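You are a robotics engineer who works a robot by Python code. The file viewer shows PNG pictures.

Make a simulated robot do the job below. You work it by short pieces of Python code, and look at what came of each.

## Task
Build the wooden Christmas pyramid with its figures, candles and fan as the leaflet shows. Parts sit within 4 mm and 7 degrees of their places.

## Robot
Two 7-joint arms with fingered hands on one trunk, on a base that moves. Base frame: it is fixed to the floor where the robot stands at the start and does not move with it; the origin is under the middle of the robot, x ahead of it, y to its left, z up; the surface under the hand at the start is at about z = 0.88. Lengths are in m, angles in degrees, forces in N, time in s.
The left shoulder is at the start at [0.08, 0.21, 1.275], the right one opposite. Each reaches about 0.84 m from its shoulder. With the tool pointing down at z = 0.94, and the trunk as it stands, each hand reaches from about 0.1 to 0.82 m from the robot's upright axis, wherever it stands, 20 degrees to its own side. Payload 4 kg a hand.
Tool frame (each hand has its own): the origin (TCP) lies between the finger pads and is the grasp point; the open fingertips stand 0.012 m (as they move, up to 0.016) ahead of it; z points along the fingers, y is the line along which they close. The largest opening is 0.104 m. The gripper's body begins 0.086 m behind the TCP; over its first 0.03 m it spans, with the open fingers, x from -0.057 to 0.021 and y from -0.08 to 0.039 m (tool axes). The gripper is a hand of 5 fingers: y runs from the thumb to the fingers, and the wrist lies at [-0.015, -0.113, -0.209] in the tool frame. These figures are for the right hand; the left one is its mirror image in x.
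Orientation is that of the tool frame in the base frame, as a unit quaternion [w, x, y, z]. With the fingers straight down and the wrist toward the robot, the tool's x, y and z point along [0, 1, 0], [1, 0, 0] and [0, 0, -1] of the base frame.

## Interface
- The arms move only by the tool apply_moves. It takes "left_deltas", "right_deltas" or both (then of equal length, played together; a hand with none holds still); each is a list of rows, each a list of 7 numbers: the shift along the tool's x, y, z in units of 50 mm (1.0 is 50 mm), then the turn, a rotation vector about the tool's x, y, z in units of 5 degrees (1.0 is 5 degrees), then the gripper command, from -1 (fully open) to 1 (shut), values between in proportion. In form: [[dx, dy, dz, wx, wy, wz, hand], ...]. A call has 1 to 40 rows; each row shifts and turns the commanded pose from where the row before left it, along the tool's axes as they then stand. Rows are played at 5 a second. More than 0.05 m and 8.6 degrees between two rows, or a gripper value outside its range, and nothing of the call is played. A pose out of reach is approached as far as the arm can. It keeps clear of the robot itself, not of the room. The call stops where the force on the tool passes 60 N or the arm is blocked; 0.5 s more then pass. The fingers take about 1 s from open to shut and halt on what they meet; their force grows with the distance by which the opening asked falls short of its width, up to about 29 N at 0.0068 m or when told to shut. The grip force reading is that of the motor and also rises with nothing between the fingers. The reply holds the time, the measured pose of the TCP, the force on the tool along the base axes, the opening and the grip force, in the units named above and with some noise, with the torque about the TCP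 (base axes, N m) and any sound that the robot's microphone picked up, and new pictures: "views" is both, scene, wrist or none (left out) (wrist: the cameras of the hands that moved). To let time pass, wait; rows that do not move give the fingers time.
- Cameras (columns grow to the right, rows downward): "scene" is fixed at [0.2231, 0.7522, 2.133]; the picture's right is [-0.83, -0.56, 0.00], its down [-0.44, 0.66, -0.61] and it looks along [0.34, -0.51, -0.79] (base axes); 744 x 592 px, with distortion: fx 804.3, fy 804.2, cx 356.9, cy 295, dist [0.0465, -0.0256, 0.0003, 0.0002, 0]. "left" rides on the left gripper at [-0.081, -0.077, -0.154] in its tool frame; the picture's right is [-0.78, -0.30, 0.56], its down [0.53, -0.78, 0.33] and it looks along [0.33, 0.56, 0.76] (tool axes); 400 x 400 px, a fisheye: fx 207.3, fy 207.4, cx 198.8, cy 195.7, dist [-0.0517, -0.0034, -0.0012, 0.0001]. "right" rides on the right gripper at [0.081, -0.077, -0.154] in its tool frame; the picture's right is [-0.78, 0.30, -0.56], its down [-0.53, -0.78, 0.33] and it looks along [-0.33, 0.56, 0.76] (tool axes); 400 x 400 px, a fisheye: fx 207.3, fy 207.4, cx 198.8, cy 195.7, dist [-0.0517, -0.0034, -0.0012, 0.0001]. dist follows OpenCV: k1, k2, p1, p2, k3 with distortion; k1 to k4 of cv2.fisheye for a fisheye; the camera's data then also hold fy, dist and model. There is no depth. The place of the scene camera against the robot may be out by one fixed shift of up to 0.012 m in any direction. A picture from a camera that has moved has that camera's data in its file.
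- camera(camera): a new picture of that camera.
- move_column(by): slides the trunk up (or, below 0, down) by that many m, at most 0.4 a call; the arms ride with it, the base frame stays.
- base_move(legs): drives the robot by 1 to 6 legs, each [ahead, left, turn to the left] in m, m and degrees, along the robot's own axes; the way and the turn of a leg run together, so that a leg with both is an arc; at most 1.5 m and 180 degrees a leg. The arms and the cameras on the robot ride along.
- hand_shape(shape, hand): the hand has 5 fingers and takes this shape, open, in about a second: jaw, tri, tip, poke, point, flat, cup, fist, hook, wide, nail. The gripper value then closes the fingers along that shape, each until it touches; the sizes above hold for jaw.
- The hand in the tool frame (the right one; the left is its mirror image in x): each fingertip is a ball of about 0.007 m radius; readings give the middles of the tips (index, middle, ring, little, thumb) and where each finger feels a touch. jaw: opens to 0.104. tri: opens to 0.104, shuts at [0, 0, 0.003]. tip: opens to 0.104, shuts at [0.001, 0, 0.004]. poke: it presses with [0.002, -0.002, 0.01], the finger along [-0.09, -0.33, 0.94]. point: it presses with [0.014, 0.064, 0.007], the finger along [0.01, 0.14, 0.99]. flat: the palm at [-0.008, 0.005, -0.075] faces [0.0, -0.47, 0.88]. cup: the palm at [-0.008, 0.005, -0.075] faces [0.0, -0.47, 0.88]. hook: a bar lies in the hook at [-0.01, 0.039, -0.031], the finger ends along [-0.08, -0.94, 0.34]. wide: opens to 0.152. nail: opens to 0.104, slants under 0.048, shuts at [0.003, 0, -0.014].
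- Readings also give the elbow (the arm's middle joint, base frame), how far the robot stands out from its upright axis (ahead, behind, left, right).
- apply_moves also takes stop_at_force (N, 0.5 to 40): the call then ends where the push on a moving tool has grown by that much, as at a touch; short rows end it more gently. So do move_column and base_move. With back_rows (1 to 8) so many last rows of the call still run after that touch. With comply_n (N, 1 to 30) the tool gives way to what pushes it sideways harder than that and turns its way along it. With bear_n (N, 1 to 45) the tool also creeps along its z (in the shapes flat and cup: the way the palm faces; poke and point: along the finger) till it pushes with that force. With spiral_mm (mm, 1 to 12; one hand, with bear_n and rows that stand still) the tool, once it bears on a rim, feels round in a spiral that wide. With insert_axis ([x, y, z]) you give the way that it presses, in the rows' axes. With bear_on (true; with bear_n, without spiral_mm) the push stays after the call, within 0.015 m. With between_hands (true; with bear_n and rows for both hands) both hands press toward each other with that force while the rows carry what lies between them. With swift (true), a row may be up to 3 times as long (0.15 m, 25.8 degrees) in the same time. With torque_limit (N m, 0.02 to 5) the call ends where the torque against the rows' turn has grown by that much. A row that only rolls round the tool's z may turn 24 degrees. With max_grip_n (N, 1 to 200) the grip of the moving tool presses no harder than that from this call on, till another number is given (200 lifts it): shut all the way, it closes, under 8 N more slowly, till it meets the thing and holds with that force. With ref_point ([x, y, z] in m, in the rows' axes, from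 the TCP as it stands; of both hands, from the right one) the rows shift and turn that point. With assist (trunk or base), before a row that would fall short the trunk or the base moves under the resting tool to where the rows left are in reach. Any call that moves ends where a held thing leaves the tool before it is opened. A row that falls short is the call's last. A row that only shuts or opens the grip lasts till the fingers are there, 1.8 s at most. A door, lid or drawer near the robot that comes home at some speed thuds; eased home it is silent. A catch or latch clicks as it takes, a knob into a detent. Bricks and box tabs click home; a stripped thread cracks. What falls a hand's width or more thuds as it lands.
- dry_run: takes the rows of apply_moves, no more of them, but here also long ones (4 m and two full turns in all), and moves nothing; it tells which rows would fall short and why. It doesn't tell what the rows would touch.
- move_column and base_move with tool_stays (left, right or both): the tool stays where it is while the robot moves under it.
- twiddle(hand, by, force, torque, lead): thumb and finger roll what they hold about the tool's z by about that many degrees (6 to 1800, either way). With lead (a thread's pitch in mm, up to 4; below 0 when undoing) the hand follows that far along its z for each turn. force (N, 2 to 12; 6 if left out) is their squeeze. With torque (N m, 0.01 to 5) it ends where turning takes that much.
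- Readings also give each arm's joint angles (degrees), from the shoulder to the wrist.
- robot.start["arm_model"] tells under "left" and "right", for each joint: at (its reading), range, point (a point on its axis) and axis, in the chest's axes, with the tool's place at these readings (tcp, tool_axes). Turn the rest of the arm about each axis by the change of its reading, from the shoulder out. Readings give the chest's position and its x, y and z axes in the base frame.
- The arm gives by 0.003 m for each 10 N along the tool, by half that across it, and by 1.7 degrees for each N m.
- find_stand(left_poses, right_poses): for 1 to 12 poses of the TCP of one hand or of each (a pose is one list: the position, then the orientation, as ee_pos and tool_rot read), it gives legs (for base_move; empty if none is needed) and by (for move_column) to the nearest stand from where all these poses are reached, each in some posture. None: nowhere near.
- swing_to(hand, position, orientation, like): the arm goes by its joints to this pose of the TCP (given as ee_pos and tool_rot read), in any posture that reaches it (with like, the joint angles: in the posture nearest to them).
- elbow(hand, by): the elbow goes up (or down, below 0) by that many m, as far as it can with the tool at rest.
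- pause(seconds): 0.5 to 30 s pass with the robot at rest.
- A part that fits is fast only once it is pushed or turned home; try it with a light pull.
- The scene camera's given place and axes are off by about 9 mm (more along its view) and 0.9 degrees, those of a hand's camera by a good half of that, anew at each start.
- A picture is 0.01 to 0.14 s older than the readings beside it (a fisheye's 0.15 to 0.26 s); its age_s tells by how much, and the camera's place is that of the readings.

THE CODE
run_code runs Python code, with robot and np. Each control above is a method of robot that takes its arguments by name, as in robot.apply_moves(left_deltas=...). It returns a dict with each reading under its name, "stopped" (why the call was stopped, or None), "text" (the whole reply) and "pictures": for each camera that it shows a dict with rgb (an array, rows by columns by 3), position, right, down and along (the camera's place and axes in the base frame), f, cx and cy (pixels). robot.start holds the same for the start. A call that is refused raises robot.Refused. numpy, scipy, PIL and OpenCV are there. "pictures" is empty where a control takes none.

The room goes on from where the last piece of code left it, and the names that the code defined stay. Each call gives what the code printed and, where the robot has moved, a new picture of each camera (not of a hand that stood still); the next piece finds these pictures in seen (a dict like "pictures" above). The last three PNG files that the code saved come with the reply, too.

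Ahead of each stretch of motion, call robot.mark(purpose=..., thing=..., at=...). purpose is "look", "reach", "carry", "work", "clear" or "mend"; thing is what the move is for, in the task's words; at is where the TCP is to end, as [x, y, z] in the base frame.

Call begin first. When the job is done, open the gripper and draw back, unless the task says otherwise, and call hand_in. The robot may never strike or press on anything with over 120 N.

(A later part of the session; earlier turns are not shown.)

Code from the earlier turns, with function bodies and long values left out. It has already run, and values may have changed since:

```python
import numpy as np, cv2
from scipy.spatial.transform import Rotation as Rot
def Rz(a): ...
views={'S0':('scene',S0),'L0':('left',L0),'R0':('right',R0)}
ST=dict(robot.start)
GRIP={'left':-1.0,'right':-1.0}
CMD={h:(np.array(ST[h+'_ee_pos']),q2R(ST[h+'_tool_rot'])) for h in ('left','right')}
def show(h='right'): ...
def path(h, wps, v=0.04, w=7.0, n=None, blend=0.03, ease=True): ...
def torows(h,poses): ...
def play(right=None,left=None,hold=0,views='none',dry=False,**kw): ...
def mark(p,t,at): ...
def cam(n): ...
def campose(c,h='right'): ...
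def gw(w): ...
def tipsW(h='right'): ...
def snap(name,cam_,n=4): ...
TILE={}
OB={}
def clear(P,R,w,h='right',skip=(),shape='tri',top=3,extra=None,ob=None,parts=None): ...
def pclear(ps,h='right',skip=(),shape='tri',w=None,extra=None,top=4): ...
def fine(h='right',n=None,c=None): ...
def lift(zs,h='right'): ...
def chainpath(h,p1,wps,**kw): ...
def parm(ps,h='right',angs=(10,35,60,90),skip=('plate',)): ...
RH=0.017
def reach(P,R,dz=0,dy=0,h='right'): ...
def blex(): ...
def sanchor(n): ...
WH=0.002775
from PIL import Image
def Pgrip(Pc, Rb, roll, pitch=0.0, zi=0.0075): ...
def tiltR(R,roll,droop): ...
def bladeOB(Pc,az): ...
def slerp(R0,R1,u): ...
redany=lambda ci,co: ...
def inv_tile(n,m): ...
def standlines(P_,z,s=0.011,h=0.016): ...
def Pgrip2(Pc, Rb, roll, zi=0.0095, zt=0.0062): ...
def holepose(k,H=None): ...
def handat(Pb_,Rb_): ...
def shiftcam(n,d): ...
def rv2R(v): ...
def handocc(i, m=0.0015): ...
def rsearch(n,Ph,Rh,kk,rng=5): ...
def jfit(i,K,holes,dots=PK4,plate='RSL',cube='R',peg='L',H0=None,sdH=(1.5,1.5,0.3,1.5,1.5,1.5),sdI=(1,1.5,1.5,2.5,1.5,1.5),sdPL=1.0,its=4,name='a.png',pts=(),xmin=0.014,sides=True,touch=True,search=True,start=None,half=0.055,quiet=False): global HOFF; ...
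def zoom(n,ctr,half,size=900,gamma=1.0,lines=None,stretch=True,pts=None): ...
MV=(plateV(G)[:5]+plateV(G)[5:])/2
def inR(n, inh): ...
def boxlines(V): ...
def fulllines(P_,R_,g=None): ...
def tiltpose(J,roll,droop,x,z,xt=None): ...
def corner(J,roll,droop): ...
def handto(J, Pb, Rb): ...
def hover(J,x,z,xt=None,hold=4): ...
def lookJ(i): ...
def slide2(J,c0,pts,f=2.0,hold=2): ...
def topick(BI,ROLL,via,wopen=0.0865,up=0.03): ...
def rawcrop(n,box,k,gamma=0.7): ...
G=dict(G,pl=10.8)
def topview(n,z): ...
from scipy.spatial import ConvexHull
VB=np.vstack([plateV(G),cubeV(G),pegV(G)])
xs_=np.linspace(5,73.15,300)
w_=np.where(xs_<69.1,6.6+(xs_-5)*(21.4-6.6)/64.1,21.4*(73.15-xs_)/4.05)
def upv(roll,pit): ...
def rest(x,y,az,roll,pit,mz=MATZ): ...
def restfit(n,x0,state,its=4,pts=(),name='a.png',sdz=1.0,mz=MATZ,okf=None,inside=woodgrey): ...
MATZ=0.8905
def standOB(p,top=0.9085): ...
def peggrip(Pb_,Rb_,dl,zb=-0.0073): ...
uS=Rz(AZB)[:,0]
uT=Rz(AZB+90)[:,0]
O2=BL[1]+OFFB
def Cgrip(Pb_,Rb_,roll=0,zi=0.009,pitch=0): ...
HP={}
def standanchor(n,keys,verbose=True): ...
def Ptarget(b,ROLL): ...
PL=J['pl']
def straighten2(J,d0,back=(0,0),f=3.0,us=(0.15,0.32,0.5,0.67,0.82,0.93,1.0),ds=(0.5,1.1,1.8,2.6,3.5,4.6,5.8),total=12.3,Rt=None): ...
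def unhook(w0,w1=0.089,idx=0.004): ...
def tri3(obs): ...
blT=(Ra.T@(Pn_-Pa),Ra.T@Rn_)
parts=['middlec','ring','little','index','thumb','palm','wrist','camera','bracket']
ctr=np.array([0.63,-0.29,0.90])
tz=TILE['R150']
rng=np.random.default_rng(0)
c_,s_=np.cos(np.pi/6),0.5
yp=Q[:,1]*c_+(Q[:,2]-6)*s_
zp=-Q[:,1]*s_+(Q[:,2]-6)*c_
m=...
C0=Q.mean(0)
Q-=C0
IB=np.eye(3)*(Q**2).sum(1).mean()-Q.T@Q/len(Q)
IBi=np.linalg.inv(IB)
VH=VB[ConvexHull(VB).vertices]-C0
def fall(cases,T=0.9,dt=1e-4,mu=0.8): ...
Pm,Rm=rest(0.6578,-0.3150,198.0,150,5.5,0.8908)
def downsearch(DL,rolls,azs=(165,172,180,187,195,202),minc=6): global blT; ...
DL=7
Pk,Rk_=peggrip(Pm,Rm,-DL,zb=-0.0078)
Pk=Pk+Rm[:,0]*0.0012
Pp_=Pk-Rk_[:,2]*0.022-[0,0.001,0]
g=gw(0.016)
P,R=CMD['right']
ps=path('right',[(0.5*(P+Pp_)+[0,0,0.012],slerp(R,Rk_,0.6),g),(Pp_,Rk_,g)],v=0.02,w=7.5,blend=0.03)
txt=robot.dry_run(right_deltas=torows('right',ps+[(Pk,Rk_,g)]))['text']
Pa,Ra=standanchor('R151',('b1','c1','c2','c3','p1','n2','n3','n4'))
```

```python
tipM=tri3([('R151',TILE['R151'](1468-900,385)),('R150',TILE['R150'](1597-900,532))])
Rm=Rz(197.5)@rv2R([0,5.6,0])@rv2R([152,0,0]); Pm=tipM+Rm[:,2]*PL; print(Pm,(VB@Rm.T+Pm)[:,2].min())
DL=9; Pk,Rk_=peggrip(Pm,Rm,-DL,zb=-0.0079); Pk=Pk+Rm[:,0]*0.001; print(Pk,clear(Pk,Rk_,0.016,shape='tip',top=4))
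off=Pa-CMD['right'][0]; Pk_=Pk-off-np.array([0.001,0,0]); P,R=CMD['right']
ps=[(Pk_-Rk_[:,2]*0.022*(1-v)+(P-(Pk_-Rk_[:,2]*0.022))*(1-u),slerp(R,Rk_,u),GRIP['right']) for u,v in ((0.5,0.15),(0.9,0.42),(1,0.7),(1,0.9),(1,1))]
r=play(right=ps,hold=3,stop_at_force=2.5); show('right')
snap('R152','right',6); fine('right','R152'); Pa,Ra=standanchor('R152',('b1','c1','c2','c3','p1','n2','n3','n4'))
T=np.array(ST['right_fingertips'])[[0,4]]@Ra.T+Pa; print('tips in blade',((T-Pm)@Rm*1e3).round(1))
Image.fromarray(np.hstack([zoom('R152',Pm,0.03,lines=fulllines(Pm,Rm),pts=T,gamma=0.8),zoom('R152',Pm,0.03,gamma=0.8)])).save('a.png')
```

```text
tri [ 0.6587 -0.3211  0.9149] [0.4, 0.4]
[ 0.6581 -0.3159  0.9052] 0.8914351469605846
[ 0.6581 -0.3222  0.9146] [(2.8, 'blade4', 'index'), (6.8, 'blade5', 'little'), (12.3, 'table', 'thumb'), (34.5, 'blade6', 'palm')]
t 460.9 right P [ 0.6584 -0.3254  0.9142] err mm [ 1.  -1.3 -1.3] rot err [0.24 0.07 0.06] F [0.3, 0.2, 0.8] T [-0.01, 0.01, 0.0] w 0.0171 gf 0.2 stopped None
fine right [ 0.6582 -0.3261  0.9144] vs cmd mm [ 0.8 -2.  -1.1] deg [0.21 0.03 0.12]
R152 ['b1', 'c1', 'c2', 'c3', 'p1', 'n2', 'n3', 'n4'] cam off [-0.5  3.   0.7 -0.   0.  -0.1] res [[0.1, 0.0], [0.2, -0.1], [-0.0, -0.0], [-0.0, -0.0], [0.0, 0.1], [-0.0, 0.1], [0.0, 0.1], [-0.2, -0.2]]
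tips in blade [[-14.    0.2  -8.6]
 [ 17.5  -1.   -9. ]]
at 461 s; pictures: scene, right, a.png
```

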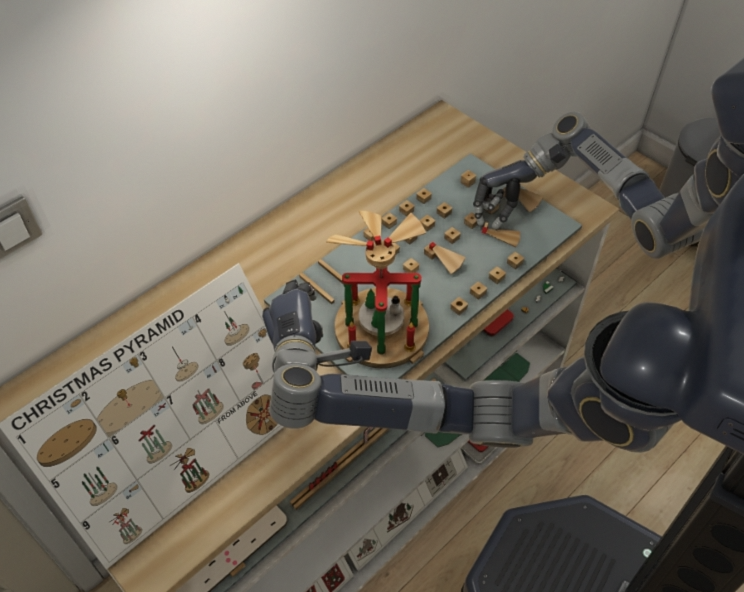

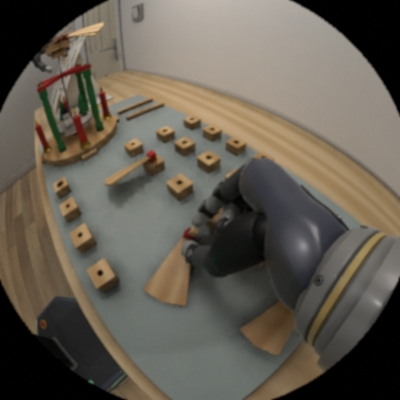

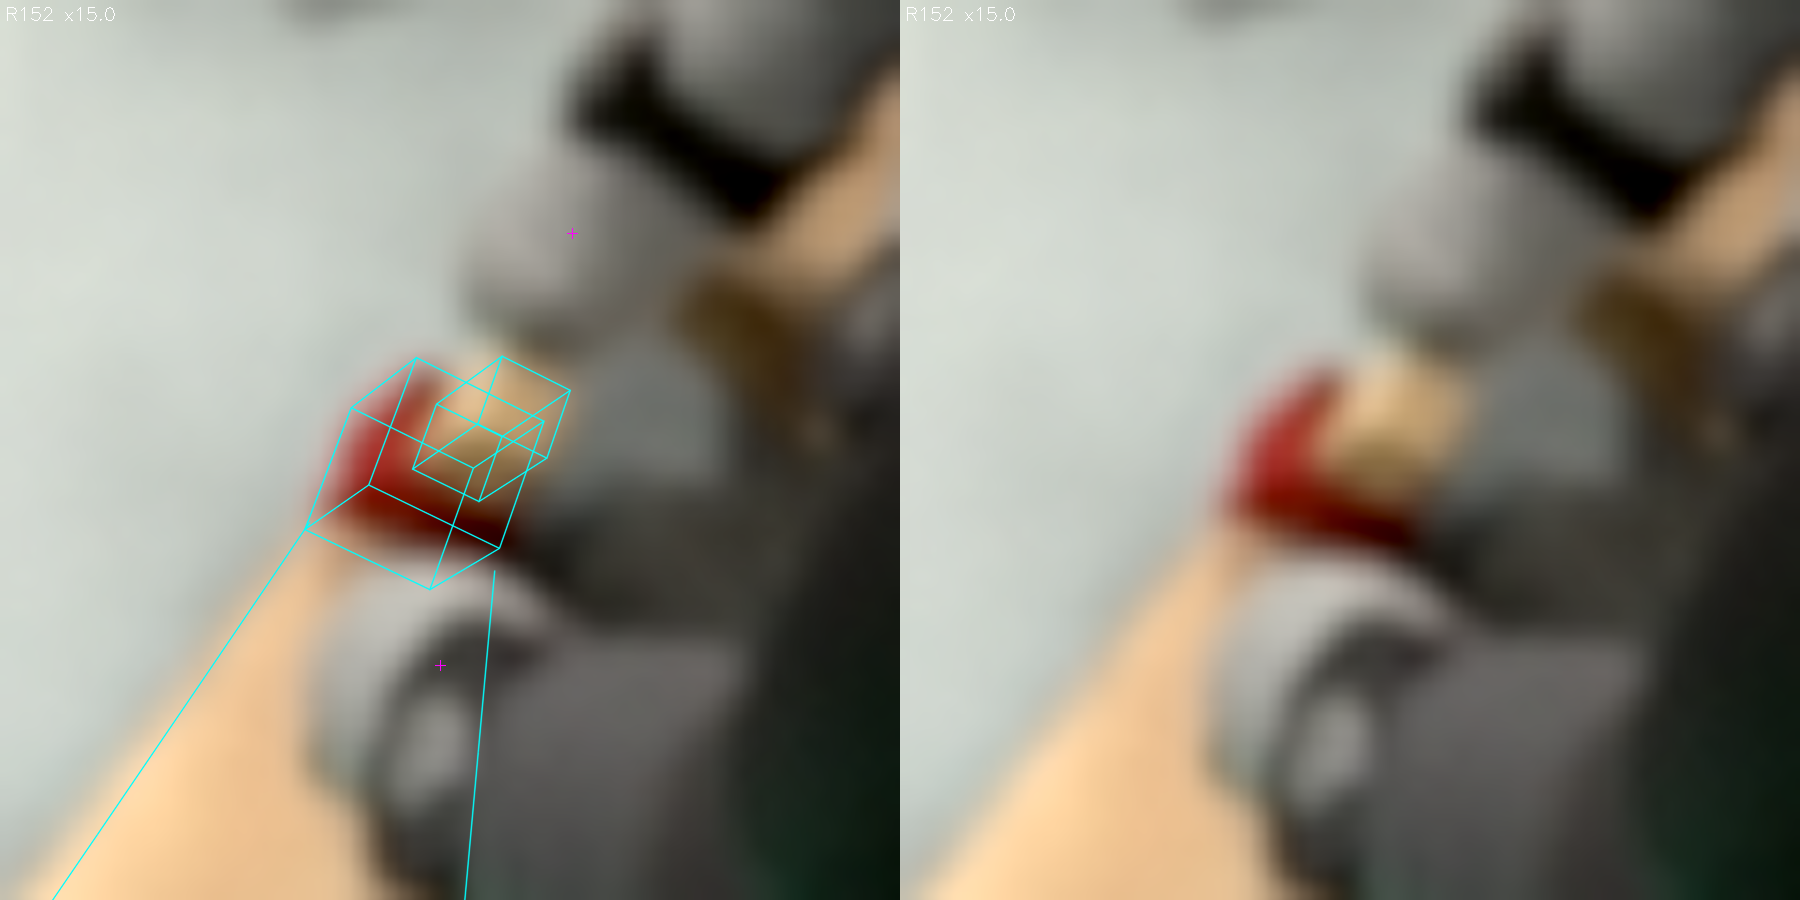

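```python
import inspect, time
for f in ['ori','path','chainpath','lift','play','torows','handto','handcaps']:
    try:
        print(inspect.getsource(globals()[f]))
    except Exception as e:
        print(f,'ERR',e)
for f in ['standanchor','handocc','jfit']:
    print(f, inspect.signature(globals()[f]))
print(G, PL, WH, RH, parts if 'parts' in globals() else None)
print(sorted([k for k in views.keys() if k[1:].isdigit() and int(k[1:])>140]))
print(HP)
snap('R153','right',6); snap('S153','scene',6)
Image.fromarray(np.hstack([zoom('R153',Pm+Rm@[0.01,0,0],0.06,gamma=0.7),zoom('S153',Pm,0.22,gamma=0.8)])).save('a.png')
```

```text
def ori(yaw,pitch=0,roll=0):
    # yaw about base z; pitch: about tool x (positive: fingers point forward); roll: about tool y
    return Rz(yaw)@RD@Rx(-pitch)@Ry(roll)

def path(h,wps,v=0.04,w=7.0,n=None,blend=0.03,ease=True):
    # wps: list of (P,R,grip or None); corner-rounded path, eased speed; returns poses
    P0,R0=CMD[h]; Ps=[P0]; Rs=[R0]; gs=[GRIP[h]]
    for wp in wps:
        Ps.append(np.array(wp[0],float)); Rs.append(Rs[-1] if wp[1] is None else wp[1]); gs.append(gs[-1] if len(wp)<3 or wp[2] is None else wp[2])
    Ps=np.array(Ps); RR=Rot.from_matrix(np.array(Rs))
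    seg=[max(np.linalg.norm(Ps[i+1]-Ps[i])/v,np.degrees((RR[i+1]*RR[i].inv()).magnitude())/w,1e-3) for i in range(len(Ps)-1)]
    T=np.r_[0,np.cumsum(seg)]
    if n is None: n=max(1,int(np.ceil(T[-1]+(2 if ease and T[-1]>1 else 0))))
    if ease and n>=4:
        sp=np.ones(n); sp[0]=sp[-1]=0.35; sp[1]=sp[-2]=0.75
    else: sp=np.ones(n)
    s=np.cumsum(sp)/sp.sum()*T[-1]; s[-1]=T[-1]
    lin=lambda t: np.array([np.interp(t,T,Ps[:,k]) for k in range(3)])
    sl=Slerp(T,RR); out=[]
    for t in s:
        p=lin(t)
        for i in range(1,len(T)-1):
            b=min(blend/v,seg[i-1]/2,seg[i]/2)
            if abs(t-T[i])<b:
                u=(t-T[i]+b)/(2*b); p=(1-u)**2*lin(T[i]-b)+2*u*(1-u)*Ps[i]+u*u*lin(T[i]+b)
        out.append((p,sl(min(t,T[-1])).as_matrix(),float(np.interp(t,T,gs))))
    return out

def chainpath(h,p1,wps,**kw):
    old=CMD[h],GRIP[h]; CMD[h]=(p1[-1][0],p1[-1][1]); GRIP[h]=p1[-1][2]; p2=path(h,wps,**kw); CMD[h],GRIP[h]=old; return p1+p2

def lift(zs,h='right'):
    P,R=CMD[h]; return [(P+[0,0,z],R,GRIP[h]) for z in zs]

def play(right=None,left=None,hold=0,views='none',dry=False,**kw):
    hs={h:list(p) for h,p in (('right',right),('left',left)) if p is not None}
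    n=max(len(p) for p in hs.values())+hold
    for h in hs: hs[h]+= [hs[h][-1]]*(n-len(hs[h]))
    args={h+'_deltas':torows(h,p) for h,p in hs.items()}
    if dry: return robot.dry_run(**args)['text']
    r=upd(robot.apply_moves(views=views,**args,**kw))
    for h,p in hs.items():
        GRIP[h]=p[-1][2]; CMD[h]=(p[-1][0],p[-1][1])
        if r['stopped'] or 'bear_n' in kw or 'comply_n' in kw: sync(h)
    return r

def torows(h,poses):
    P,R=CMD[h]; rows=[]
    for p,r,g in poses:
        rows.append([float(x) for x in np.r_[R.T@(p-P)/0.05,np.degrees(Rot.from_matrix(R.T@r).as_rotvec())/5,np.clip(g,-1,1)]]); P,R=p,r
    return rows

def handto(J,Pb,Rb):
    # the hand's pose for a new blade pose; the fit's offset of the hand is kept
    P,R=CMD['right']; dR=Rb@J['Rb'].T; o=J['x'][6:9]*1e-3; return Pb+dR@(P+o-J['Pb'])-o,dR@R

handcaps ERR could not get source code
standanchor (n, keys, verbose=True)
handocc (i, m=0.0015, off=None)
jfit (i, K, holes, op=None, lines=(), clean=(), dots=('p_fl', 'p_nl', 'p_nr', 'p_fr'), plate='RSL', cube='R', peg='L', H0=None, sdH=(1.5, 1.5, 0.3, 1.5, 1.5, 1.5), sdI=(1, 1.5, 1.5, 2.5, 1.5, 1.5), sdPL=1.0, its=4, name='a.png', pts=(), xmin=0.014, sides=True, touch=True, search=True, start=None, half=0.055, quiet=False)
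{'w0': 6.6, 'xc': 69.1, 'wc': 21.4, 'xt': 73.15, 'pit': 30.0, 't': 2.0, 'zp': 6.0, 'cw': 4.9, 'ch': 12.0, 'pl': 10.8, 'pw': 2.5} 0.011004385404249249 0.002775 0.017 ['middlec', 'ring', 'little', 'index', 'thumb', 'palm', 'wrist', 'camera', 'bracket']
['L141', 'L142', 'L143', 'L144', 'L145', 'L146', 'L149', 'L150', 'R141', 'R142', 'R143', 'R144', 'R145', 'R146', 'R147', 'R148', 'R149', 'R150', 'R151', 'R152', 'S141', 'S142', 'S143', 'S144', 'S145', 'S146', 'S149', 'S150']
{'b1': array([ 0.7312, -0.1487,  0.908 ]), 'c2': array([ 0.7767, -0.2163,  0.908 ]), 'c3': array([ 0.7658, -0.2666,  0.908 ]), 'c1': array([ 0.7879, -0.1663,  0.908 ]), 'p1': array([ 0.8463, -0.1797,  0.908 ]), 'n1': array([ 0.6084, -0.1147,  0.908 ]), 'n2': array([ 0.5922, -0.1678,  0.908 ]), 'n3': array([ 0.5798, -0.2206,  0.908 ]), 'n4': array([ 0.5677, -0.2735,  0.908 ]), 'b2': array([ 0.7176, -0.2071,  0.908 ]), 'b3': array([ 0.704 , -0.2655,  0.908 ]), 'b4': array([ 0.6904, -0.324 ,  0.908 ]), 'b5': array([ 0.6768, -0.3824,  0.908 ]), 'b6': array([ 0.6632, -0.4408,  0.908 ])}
at 461 s; pictures: a.png
```

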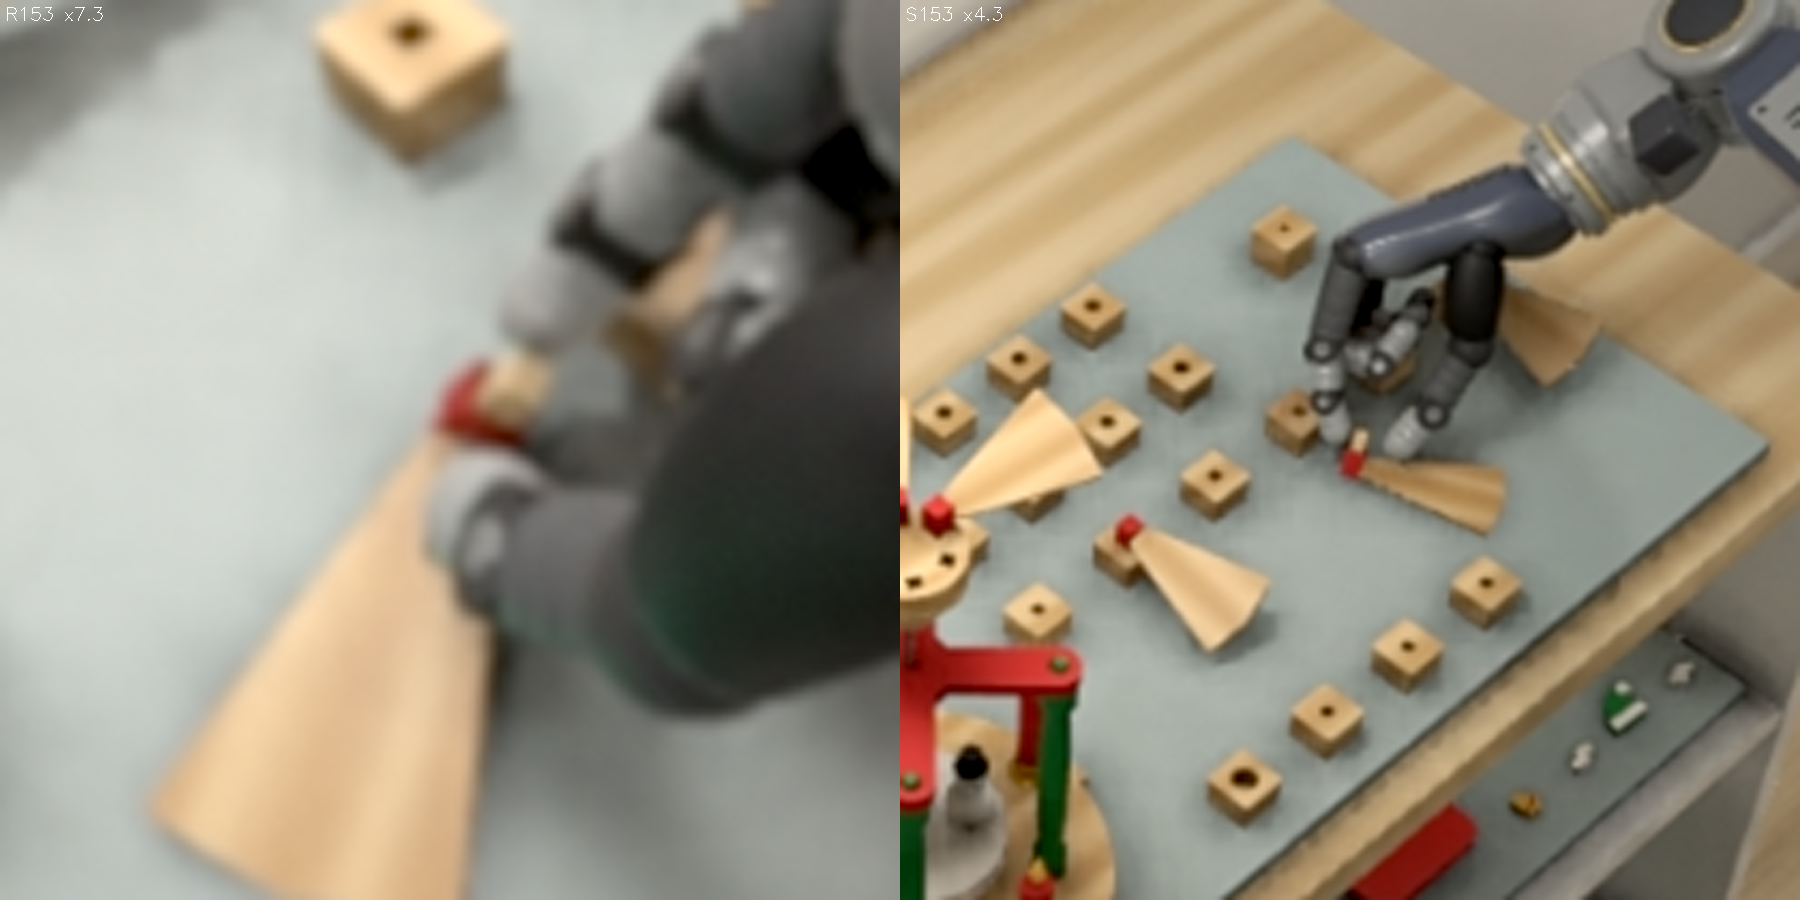

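```python
P,R=CMD['right']; d=Rm@np.array([-1.3,0.4,1.0])*1e-3
mark('mend','fallen blade: pinch its peg',P+d)
ps=[(P+d*0.6,R,gw(0.012)),(P+d,R,gw(0.008)),(P+d,R,1.0)]
r=play(right=ps,hold=4,max_grip_n=7.5); show('right'); print(ST['right_touch'],ST['right_fingertips'])
snap('R154','right',6); snap('S154','scene',6); fine('right','R154')
Image.fromarray(np.hstack([zoom('R154',Pm+Rm@[0.02,0,0],0.06,gamma=0.7,lines=fulllines(Pm,Rm)),zoom('S154',Pm,0.07,gamma=0.8)])).save('a.png')
```

```text
t 463.3 right P [ 0.6594 -0.3229  0.9139] err mm [0.1 2.  0.1] rot err [ 0.03  0.04 -0.05] F [-0.2, -0.5, -0.1] T [0.0, 0.0, -0.02] w 0.0073 gf 7.4 stopped None
[[0.0021, 0.0021, 0.0035], None, None, None, [0.0011, -0.004, 0.002]] [[0.0022, 0.007, 0.003], [-0.0085, -0.0034, -0.0578], [-0.0254, -0.006, -0.064], [-0.0358, -0.0063, -0.0692], [0.0001, -0.0095, 0.0024]]
fine right [ 0.6592 -0.3238  0.914 ] vs cmd mm [-0.   1.1  0.2] deg [ 0.01 -0.01  0.01]
at 463 s; pictures: scene, right, a.png
```

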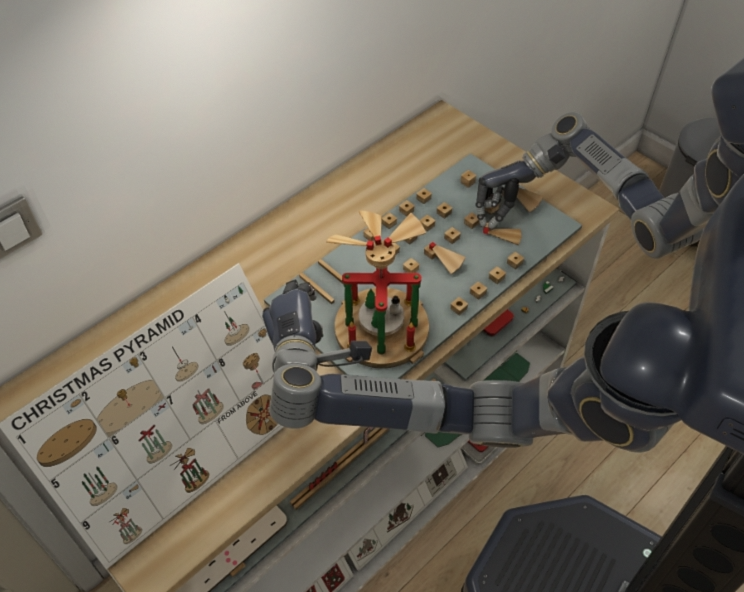

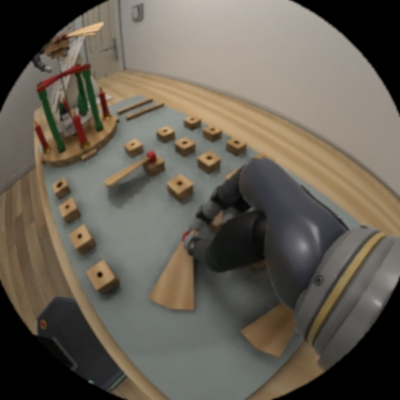

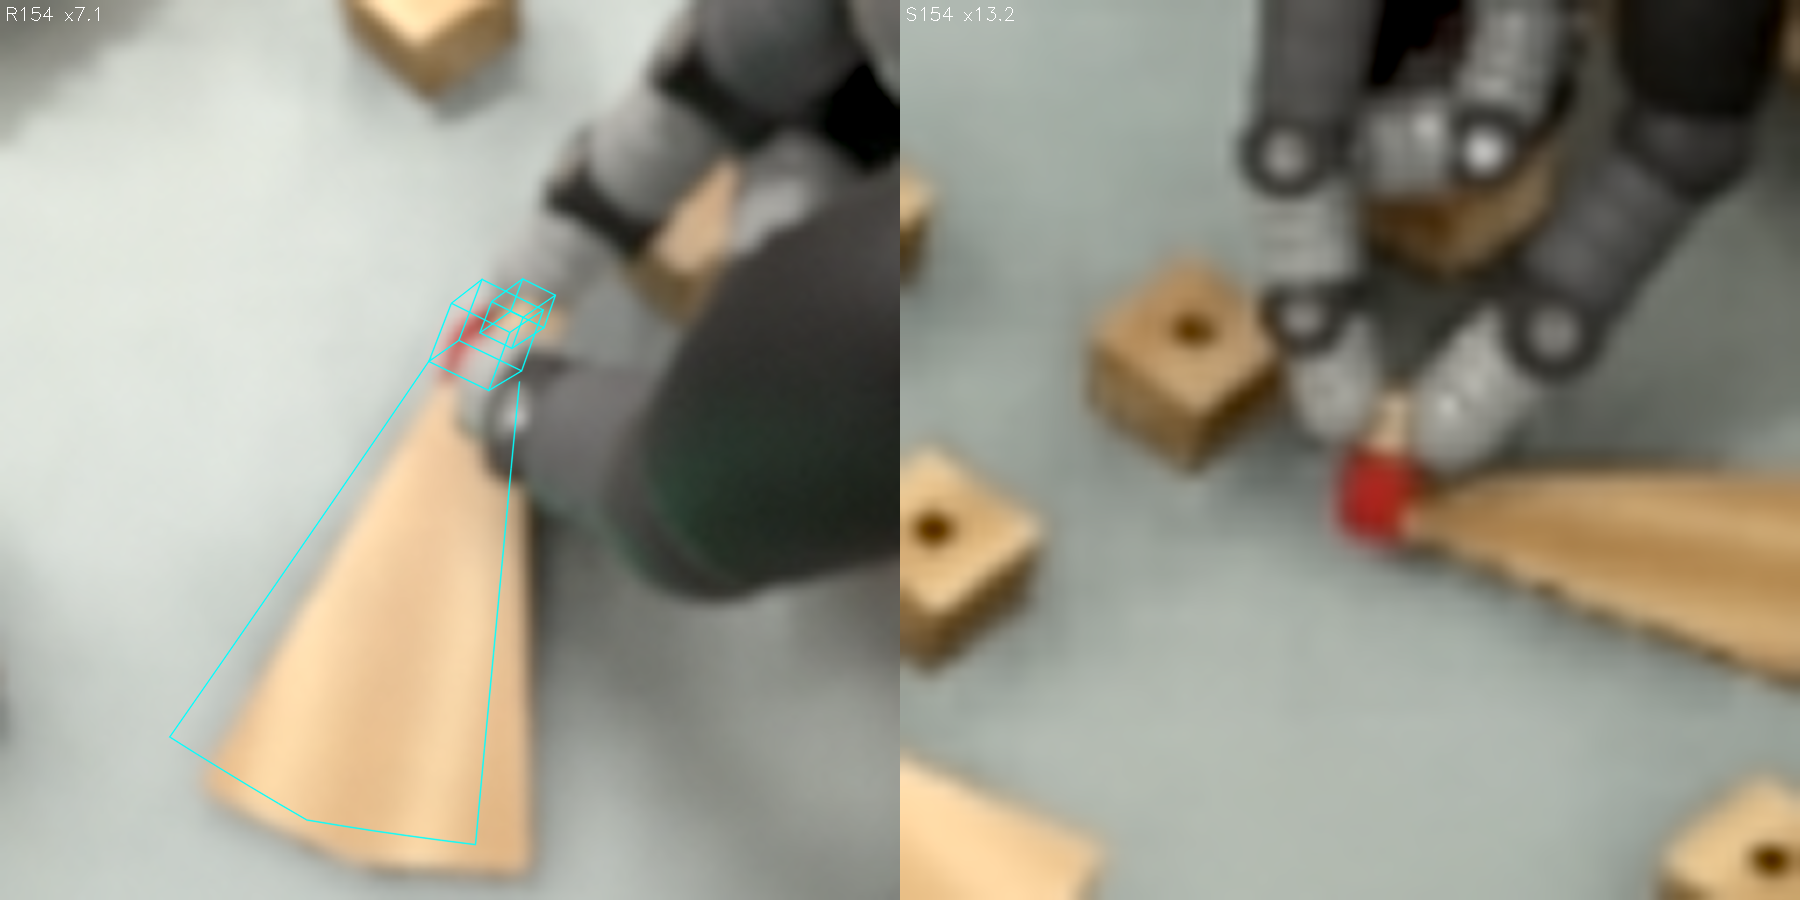

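```python
c=cam('R154'); print(campose(c,'right'), CMD['right'])
Pa2,Ra2=standanchor('R154',['n2','n3','n4','b3','c2','c3'])
print(Pa2,Ra2, Pa2-CMD['right'][0])
```

```text
(array([ 0.6572, -0.3274,  0.9159]), array([[-0.2949,  0.9495, -0.1074],
       [ 0.7379,  0.2977,  0.6056],
       [ 0.607 ,  0.0994, -0.7885]])) (array([ 0.6592, -0.3238,  0.914 ]), array([[-0.2976,  0.9485, -0.1083],
       [ 0.741 ,  0.3011,  0.6002],
       [ 0.6019,  0.0984, -0.7925]]))
R154 ['n2', 'n3', 'n4', 'b3', 'c2', 'c3'] cam off [-0.   2.2  0.2  0.   0.  -0.1] res [[0.0, 0.0], [-0.0, 0.0], [-0.2, -0.2], [0.4, 0.9], [0.1, -0.1], [-0.1, -0.0]]
[ 0.6592 -0.3218  0.9141] [[-0.2957  0.9492 -0.1077]
 [ 0.7415  0.2992  0.6006]
 [ 0.6023  0.0977 -0.7923]] [-0.0001  0.002   0.0001]
at 463 s; pictures: none, as the robot has not moved
```

```python
Pb_,Rb_=restfit('R154',[658,-316,197.5],(150,0),okf=handocc(154,off=Pa2-CMD['right'][0]),sdz=1.0)
print(Pb_,np.degrees(Rot.from_matrix(Rb_).as_euler('ZYX')))
t=np.array(ST['right_fingertips'])[[0,4]]@Ra2.T+Pa2
print(((t-Pb_)@Rb_*1e3).round(1))
```

```text
rest [ 656.2 -315.1  202.9   -6.     0.2    0.3] sd [0.2 0.4 0.4 1.  1.  0.6] [(48, np.float64(0.13))] []
[ 0.6562 -0.3151  0.8988] [-157.1187    0.2586  150.2229]
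[[ -7.6   3.6 -15.1]
 [  8.9   2.  -13.3]]
at 463 s; pictures: a.png
```

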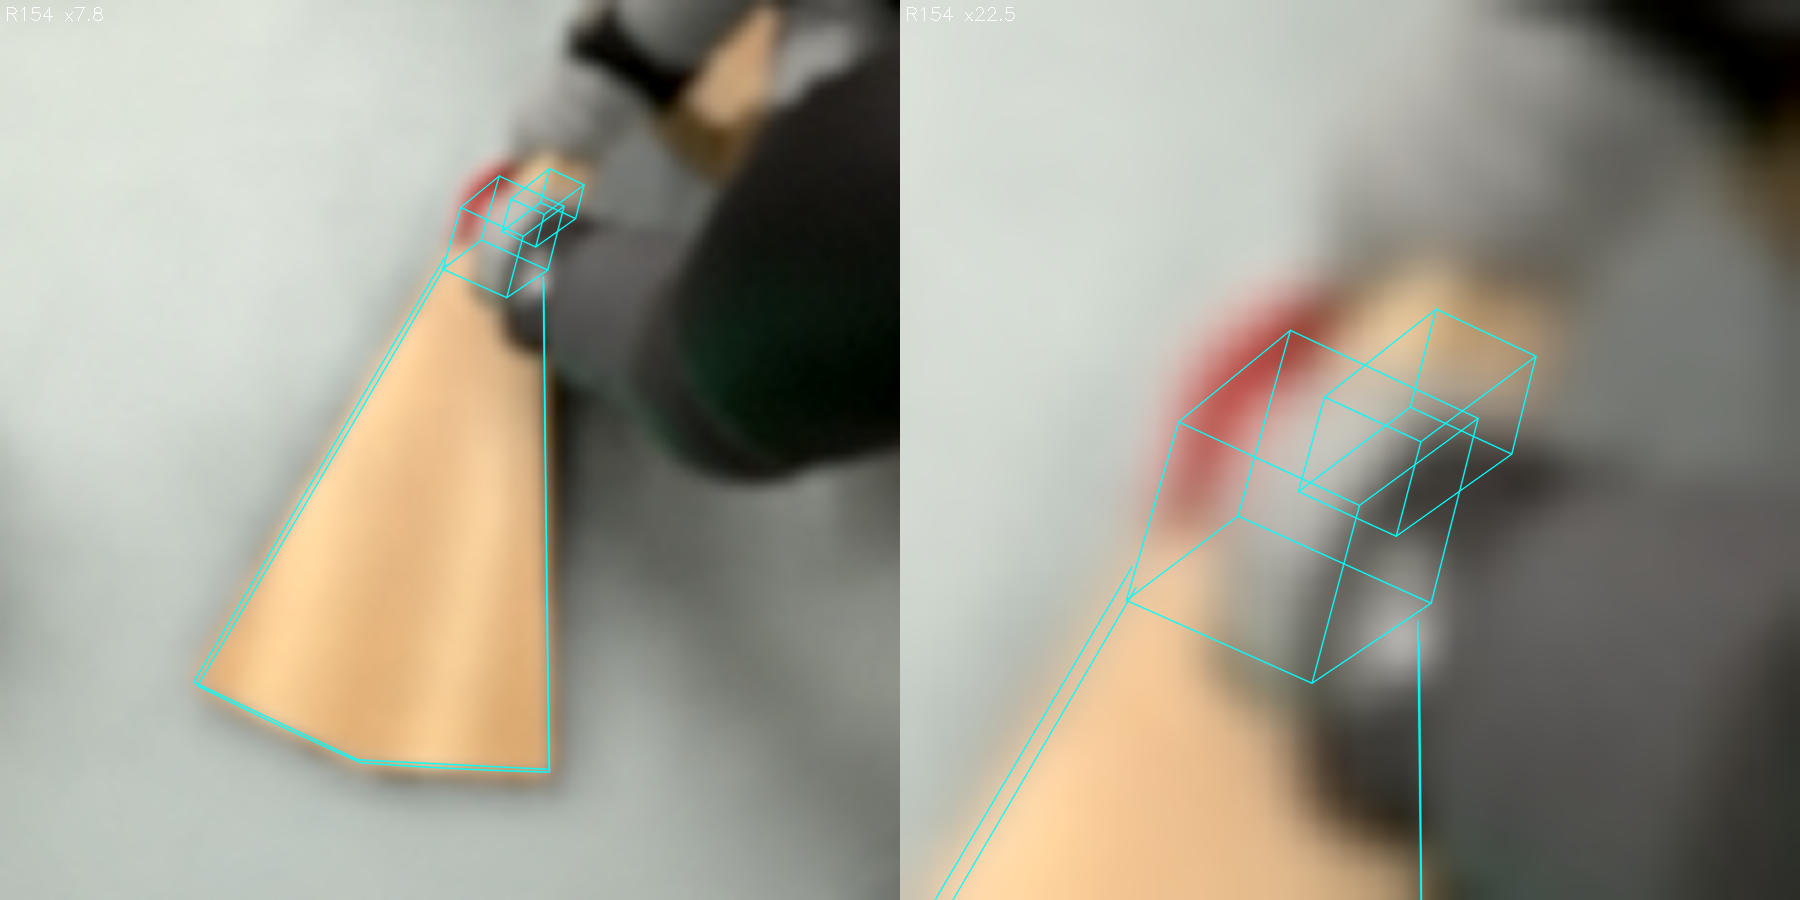

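```python
Pb_,Rb_=restfit('R154',[658,-316,202],(150,0),okf=handocc(154,off=Pa2-CMD['right'][0]),sdz=0.05,mz=0.892)
print(Pb_,np.degrees(Rot.from_matrix(Rb_).as_euler('ZYX')))
print(((t-Pb_)@Rb_*1e3).round(1))
blT=(Ra2.T@(Pb_-Pa2),Ra2.T@Rb_); print(blT)
for roll in (-100,-105,-110,-115):
  for pit,h in ((-11,6),(-11,9),(-5,9),(-11,12)):
    o=[]
    for az in (180,187,195,202,210):
        for t_ in (105,120,135,150):
            for s_ in (38,48,55):
                q=O2+uS*s_*1e-3+uT*t_*1e-3; p,r_=rest(q[0],q[1],az,roll,pit,MATZ+h*1e-3); P_,R_=handat(p,r_)
                cl=clear(P_,R_,0.02,shape='tip',top=1); hb=clear(P_,R_,0.008,shape='tip',top=1,extra=blex(),skip=('table',),parts=parts)
                o.append((min(cl[0][0],hb[0][0]),az,t_,s_,cl[0],hb[0]))
    o.sort(key=lambda a:-a[0]); print(roll,pit,h,o[0],o[1][:4],o[2][:4])
print(OB['table'],OB['near'],OB['far'],OB['blade3'],OB['blade4'],OB['blade5'])
```

```text
rest [ 652.8 -317.6  203.1   -0.     0.2    0.2] sd [0.4 0.4 0.4 0.1 1.  0.5] [(35, np.float64(0.19))] []
[ 0.6528 -0.3176  0.9049] [-156.9179    0.1544  150.1994]
[[-11.7   1.4  -9.4]
 [  4.8  -0.2  -7.6]]
(array([-0.0006, -0.0057,  0.0105]), array([[-0.0203,  0.9918, -0.126 ],
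       [-0.9907, -0.0368, -0.1307],
       [-0.1342,  0.1222,  0.9834]]))
-100 -11 6 (-26.3, 180, 105, 38, (-26.3, 'table', 'camera'), (15.5, 'blade4', 'held')) (-26.3, 180, 105, 48) (-26.3, 180, 105, 55)
-100 -11 9 (-23.3, 180, 105, 38, (-23.3, 'table', 'camera'), (15.5, 'blade4', 'held')) (-23.3, 180, 105, 48) (-23.3, 180, 105, 55)
-100 -5 9 (-27.3, 180, 105, 38, (-27.3, 'table', 'camera'), (16.5, 'blade4', 'held')) (-27.3, 180, 105, 48) (-27.3, 180, 105, 55)
-100 -11 12 (-20.3, 180, 105, 38, (-20.3, 'table', 'camera'), (15.9, 'blade4', 'held')) (-20.3, 180, 105, 48) (-20.3, 180, 105, 55)
-105 -11 6 (-10.6, 180, 105, 38, (-10.6, 'blade2', 'palm'), (15.7, 'blade4', 'held')) (-10.6, 180, 120, 38) (-10.6, 180, 120, 48)
-105 -11 9 (-7.6, 180, 120, 38, (-7.6, 'table', 'camera'), (16.5, 'blade4', 'held')) (-7.6, 180, 120, 48) (-7.6, 180, 120, 55)
-105 -5 9 (-9.9, 180, 105, 38, (-9.9, 'table', 'camera'), (16.6, 'blade4', 'held')) (-9.9, 180, 105, 48) (-9.9, 180, 105, 55)
-105 -11 12 (-4.6, 180, 120, 38, (-4.6, 'table', 'camera'), (16.9, 'blade4', 'held')) (-4.6, 180, 120, 48) (-4.6, 180, 120, 55)
-110 -11 6 (5.2, 180, 135, 55, (5.2, 'table', 'camera'), (36.2, 'blade4', 'held')) (5.2, 180, 150, 55) (5.2, 187, 135, 48)
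-110 -11 9 (8.2, 180, 135, 55, (8.2, 'table', 'camera'), (36.4, 'blade4', 'held')) (8.2, 180, 150, 55) (8.2, 187, 135, 55)
-110 -5 9 (6.2, 180, 105, 38, (6.2, 'table', 'camera'), (16.7, 'blade4', 'held')) (6.2, 180, 105, 48) (6.2, 180, 105, 55)
-110 -11 12 (11.2, 180, 135, 55, (11.2, 'blade4', 'index'), (36.8, 'blade4', 'held')) (11.2, 187, 135, 55) (11.2, 187, 150, 55)
-115 -11 6 (9.8, 180, 135, 55, (9.8, 'blade4', 'index'), (36.3, 'blade4', 'held')) (9.8, 187, 135, 55) (9.8, 187, 150, 55)
-115 -11 9 (12.8, 187, 135, 55, (12.8, 'table', 'index'), (36.0, 'blade4', 'held')) (12.8, 187, 150, 55) (12.8, 195, 135, 55)
-115 -5 9 (22.0, 195, 135, 55, (22.0, 'table', 'camera'), (35.6, 'blade4', 'held')) (22.0, 195, 150, 55) (22.0, 202, 120, 55)
-115 -11 12 (15.8, 195, 135, 55, (15.8, 'table', 'index'), (35.2, 'blade4', 'held')) (15.8, 195, 150, 55) (15.8, 202, 120, 48)
[(0.75, -0.15, 0.8, 0.8905, 0.6)] [(np.float64(0.6149912187443949), np.float64(-0.11058157900484779), 0.88, 0.9085, 0.0075), (np.float64(0.6124980543625894), np.float64(-0.12129531464491736), 0.88, 0.9085, 0.0075), (np.float64(0.6042774831043253), np.float64(-0.10808841462304239), 0.88, 0.9085, 0.0075), (np.float64(0.6017843187225198), np.float64(-0.11880215026311196), 0.88, 0.9085, 0.0075), (np.float64(0.5987781237931225), np.float64(-0.16365243990036077), 0.88, 0.9085, 0.0075), (np.float64(0.596284959411317), np.float64(-0.17436617554043032), 0.88, 0.9085, 0.0075), (np.float64(0.5880643881530528), np.float64(-0.16115927551855536), 0.88, 0.9085, 0.0075), (np.float64(0.5855712237712474), np.float64(-0.1718730111586249), 0.88, 0.9085, 0.0075), (np.float64(0.5864440010393677), np.float64(-0.21652673472212514), 0.88, 0.9085, 0.0075), (np.float64(0.5839508366575622), np.float64(-0.2272404703621947), 0.88, 0.9085, 0.0075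), (np.float64(0.5757302653992981), np.float64(-0.21403357034031972), 0.88, 0.9085, 0.0075), (np.float64(0.5732371010174926), np.float64(-0.22474730598038928), 0.88, 0.9085, 0.0075), (np.float64(0.5743405327610902), np.float64(-0.2693519260330414), 0.88, 0.9085, 0.0075), (np.float64(0.5718473683792847), np.float64(-0.280065661673111), 0.88, 0.9085, 0.0075), (np.float64(0.5636267971210206), np.float64(-0.266858761651236), 0.88, 0.9085, 0.0075), (np.float64(0.5611336327392151), np.float64(-0.27757249729130556), 0.88, 0.9085, 0.0075)] [(np.float64(0.7836034500109376), np.float64(-0.21288971437086793), 0.88, 0.9085, 0.0075), (np.float64(0.7811102856291321), np.float64(-0.22360345001093748), 0.88, 0.9085, 0.0075), (np.float64(0.772889714370868), np.float64(-0.21039654998906251), 0.88, 0.9085, 0.0075), (np.float64(0.7703965499890625), np.float64(-0.22111028562913207), 0.88, 0.9085, 0.0075), (np.float64(0.7726034500109376), np.float64(-0.26288971437086794), 0.88, 0.9085, 0.0075), (np.float64(0.7701102856291321), np.float64(-0.2736034500109375), 0.88, 0.9085, 0.0075), (np.float64(0.7618897143708679), np.float64(-0.26039654998906253), 0.88, 0.9085, 0.0075), (np.float64(0.7593965499890625), np.float64(-0.2711102856291321), 0.88, 0.9085, 0.0075), (np.float64(0.7616034500109375), np.float64(-0.31388971437086793), 0.88, 0.9085, 0.0075), (np.float64(0.7591102856291321), np.float64(-0.3246034500109375), 0.88, 0.9085, 0.0075), (np.float64(0.7508897143708679), np.float64(-0.3113965499890625), 0.88, 0.9085, 0.0075), (np.float64(0.7483965499890625), np.float64(-0.3221102856291321), 0.88, 0.9085, 0.0075), (np.float64(0.8196034500109375), np.float64(-0.32688971437086795), 0.88, 0.9085, 0.0075), (np.float64(0.817110285629132), np.float64(-0.3376034500109375), 0.88, 0.9085, 0.0075), (np.float64(0.8088897143708679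), np.float64(-0.32439654998906253), 0.88, 0.9085, 0.0075), (np.float64(0.8063965499890624), np.float64(-0.3351102856291321), 0.88, 0.9085, 0.0075), (np.float64(0.8326034500109375), np.float64(-0.27588971437086796), 0.88, 0.9085, 0.0075), (np.float64(0.830110285629132), np.float64(-0.2866034500109375), 0.88, 0.9085, 0.0075), (np.float64(0.8218897143708679), np.float64(-0.27339654998906254), 0.88, 0.9085, 0.0075), (np.float64(0.8193965499890624), np.float64(-0.2841102856291321), 0.88, 0.9085, 0.0075)] [(np.float64(0.7112643012173866), np.float64(-0.260921275860737), 0.88, 0.9085, 0.0075), (np.float64(0.7087711368355811), np.float64(-0.27163501150080654), 0.88, 0.9085, 0.0075), (np.float64(0.700550565577317), np.float64(-0.2584281114789316), 0.88, 0.9085, 0.0075), (np.float64(0.6980574011955115), np.float64(-0.26914184711900113), 0.88, 0.9085, 0.0075)] [(np.float64(0.6984652227711753), np.float64(-0.31835983389748007), 0.88, 0.9085, 0.0075), (np.float64(0.6959720583893698), np.float64(-0.3290735695375496), 0.88, 0.9085, 0.0075), (np.float64(0.6877514871311057), np.float64(-0.31586666951567466), 0.88, 0.9085, 0.0075), (np.float64(0.6852583227493002), np.float64(-0.3265804051557442), 0.88, 0.9085, 0.0075)] [(np.float64(0.6852535096302268), np.float64(-0.37759108702263916), 0.88, 0.9085, 0.0075), (np.float64(0.6827603452484213), np.float64(-0.3883048226627087), 0.88, 0.9085, 0.0075), (np.float64(0.6745397739901572), np.float64(-0.37509792264083375), 0.88, 0.9085, 0.0075), (np.float64(0.6720466096083517), np.float64(-0.3858116582809033), 0.88, 0.9085, 0.0075)]
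at 463 s; pictures: a.png
```

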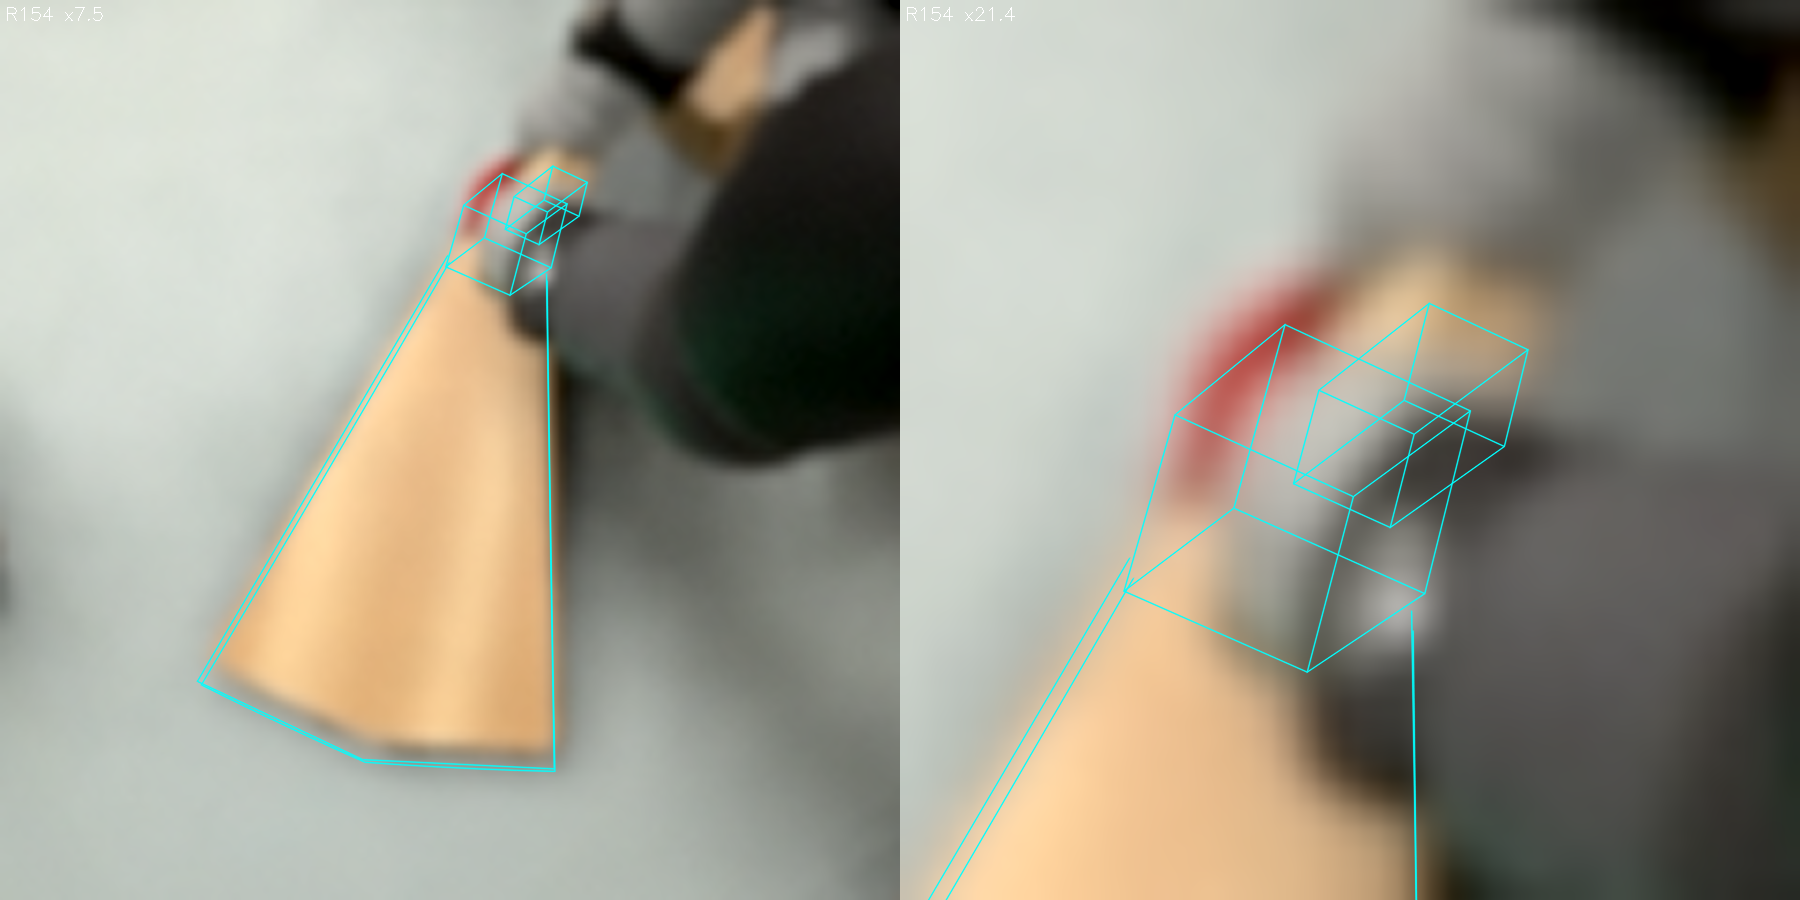

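```python
Pb_=Pb_+Rb_@[-0.0034,0,0]; blT=(Ra2.T@(Pb_-Pa2),Ra2.T@Rb_)
cases=[(r_,p_,h_) for r_ in (-100,-105,-110,-115,-120) for p_ in (-11,-5,0) for h_ in (3,6,9)]
t0=time.time(); res_=fall(cases,T=0.7)
for o in res_: print(o)
print(time.time()-t0)
```

```text
((-100, -11, 3), -32, -2, -14)
((-100, -11, 6), -32, -2, -14)
((-100, -11, 9), -32, -2, -14)
((-100, -5, 3), -32, -1, -13)
((-100, -5, 6), -32, -1, -13)
((-100, -5, 9), -32, -1, -13)
((-100, 0, 3), -32, -2, -13)
((-100, 0, 6), -32, -2, -13)
((-100, 0, 9), -32, -2, -13)
((-105, -11, 3), -32, -3, -15)
((-105, -11, 6), -32, -2, -15)
((-105, -11, 9), -32, -2, -15)
((-105, -5, 3), -32, -2, -15)
((-105, -5, 6), -32, -2, -15)
((-105, -5, 9), -32, -2, -15)
((-105, 0, 3), -32, -2, -14)
((-105, 0, 6), -32, -2, -14)
((-105, 0, 9), -32, -2, -14)
((-110, -11, 3), -32, -3, -16)
((-110, -11, 6), -32, -3, -16)
((-110, -11, 9), -32, -3, -16)
((-110, -5, 3), -32, -3, -16)
((-110, -5, 6), -32, -3, -16)
((-110, -5, 9), -32, -3, -16)
((-110, 0, 3), -32, -3, -16)
((-110, 0, 6), -32, -3, -16)
((-110, 0, 9), -32, -3, -16)
((-115, -11, 3), -32, -4, -18)
((-115, -11, 6), -32, -4, -18)
((-115, -11, 9), -32, -4, -18)
((-115, -5, 3), -32, -4, -18)
((-115, -5, 6), -32, -4, -18)
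((-115, -5, 9), -32, -4, -17)
((-115, 0, 3), -32, -4, -18)
((-115, 0, 6), -32, -4, -17)
((-115, 0, 9), -32, -4, -18)
((-120, -11, 3), -32, -5, -19)
((-120, -11, 6), -32, -5, -19)
((-120, -11, 9), -32, -5, -19)
((-120, -5, 3), -32, -5, -19)
((-120, -5, 6), -32, -5, -19)
((-120, -5, 9), -32, -5, -19)
((-120, 0, 3), -32, -5, -19)
((-120, 0, 6), -32, -5, -19)
((-120, 0, 9), -32, -5, -19)
5.538886070251465
at 463 s; pictures: none, as the robot has not moved
```

```python
off=Pa2-CMD['right'][0]
q=O2+uS*0.052+uT*0.143
def bp(roll,pit,h,az=197,q=q):
    p,r_=rest(q[0],q[1],az,roll,pit,MATZ+h*1e-3); P_,R_=handat(p,r_); return P_-off,R_
P,R=CMD['right']
Pe,Re=bp(-112,-7,9,196)
print(Pe,clear(Pe+off,Re,0.03,shape='tip',top=5),reach(Pe,Re))
P1,R1=bp(-190,-2,20,202,q=(Pb_*0.7+q*0.3)); P2,R2=bp(-150,-5,24,199,q=(Pb_*0.25+q*0.75)); P3,R3=bp(-118,-7,14,196)
ps=lift([0.002,0.006])
ps=chainpath('right',ps,[(P1,R1,1.0),(P2,R2,1.0),(P3,R3,1.0),(Pe,Re,1.0)],v=0.015,w=7.0,blend=0.01,ease=True)
print(len(ps),pclear(ps,'right',shape='tip',w=0.008,top=6),pclear(ps[1:],'right',shape='tip',w=0.008,extra=blex(),top=4))
print(parm(ps,'right'))
print(play(right=ps,dry=True))
```

```text
[ 0.6338 -0.3267  0.9192] [(13.6, 'table', 'camera'), (17.9, 'blade4', 'index'), (26.6, 'near', 'thumb'), (29.9, 'blade3', 'index'), (34.1, 'blade2', 'index')] (np.float64(55.41437334159599), array([  4.6784, -10.0523,  -4.3954,  91.5856, -55.2846, -30.869 , -10.3576]))
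18 [(3.8, 'blade4', 'index', 0), (6.8, 'blade5', 'little', 0), (12.8, 'table', 'thumb', 0), (27.5, 'near', 'thumb', 17), (34.2, 'blade6', 'palm', 0), (34.4, 'blade3', 'index', 17)] [(0.4, 'table', 'held', 0), (4.8, 'blade4', 'index', 0), (8.1, 'blade5', 'little', 0), (27.5, 'near', 'thumb', 16)]
(93, 'blade6', 10, 0)
every row is in reach
right fingertips at the last pose, as now bent (base frame): [[0.64, -0.325, 0.916], [0.615, -0.284, 0.956], [0.613, -0.288, 0.973], [0.614, -0.288, 0.985], [0.625, -0.332, 0.919]]
at 463 s; pictures: scene
```

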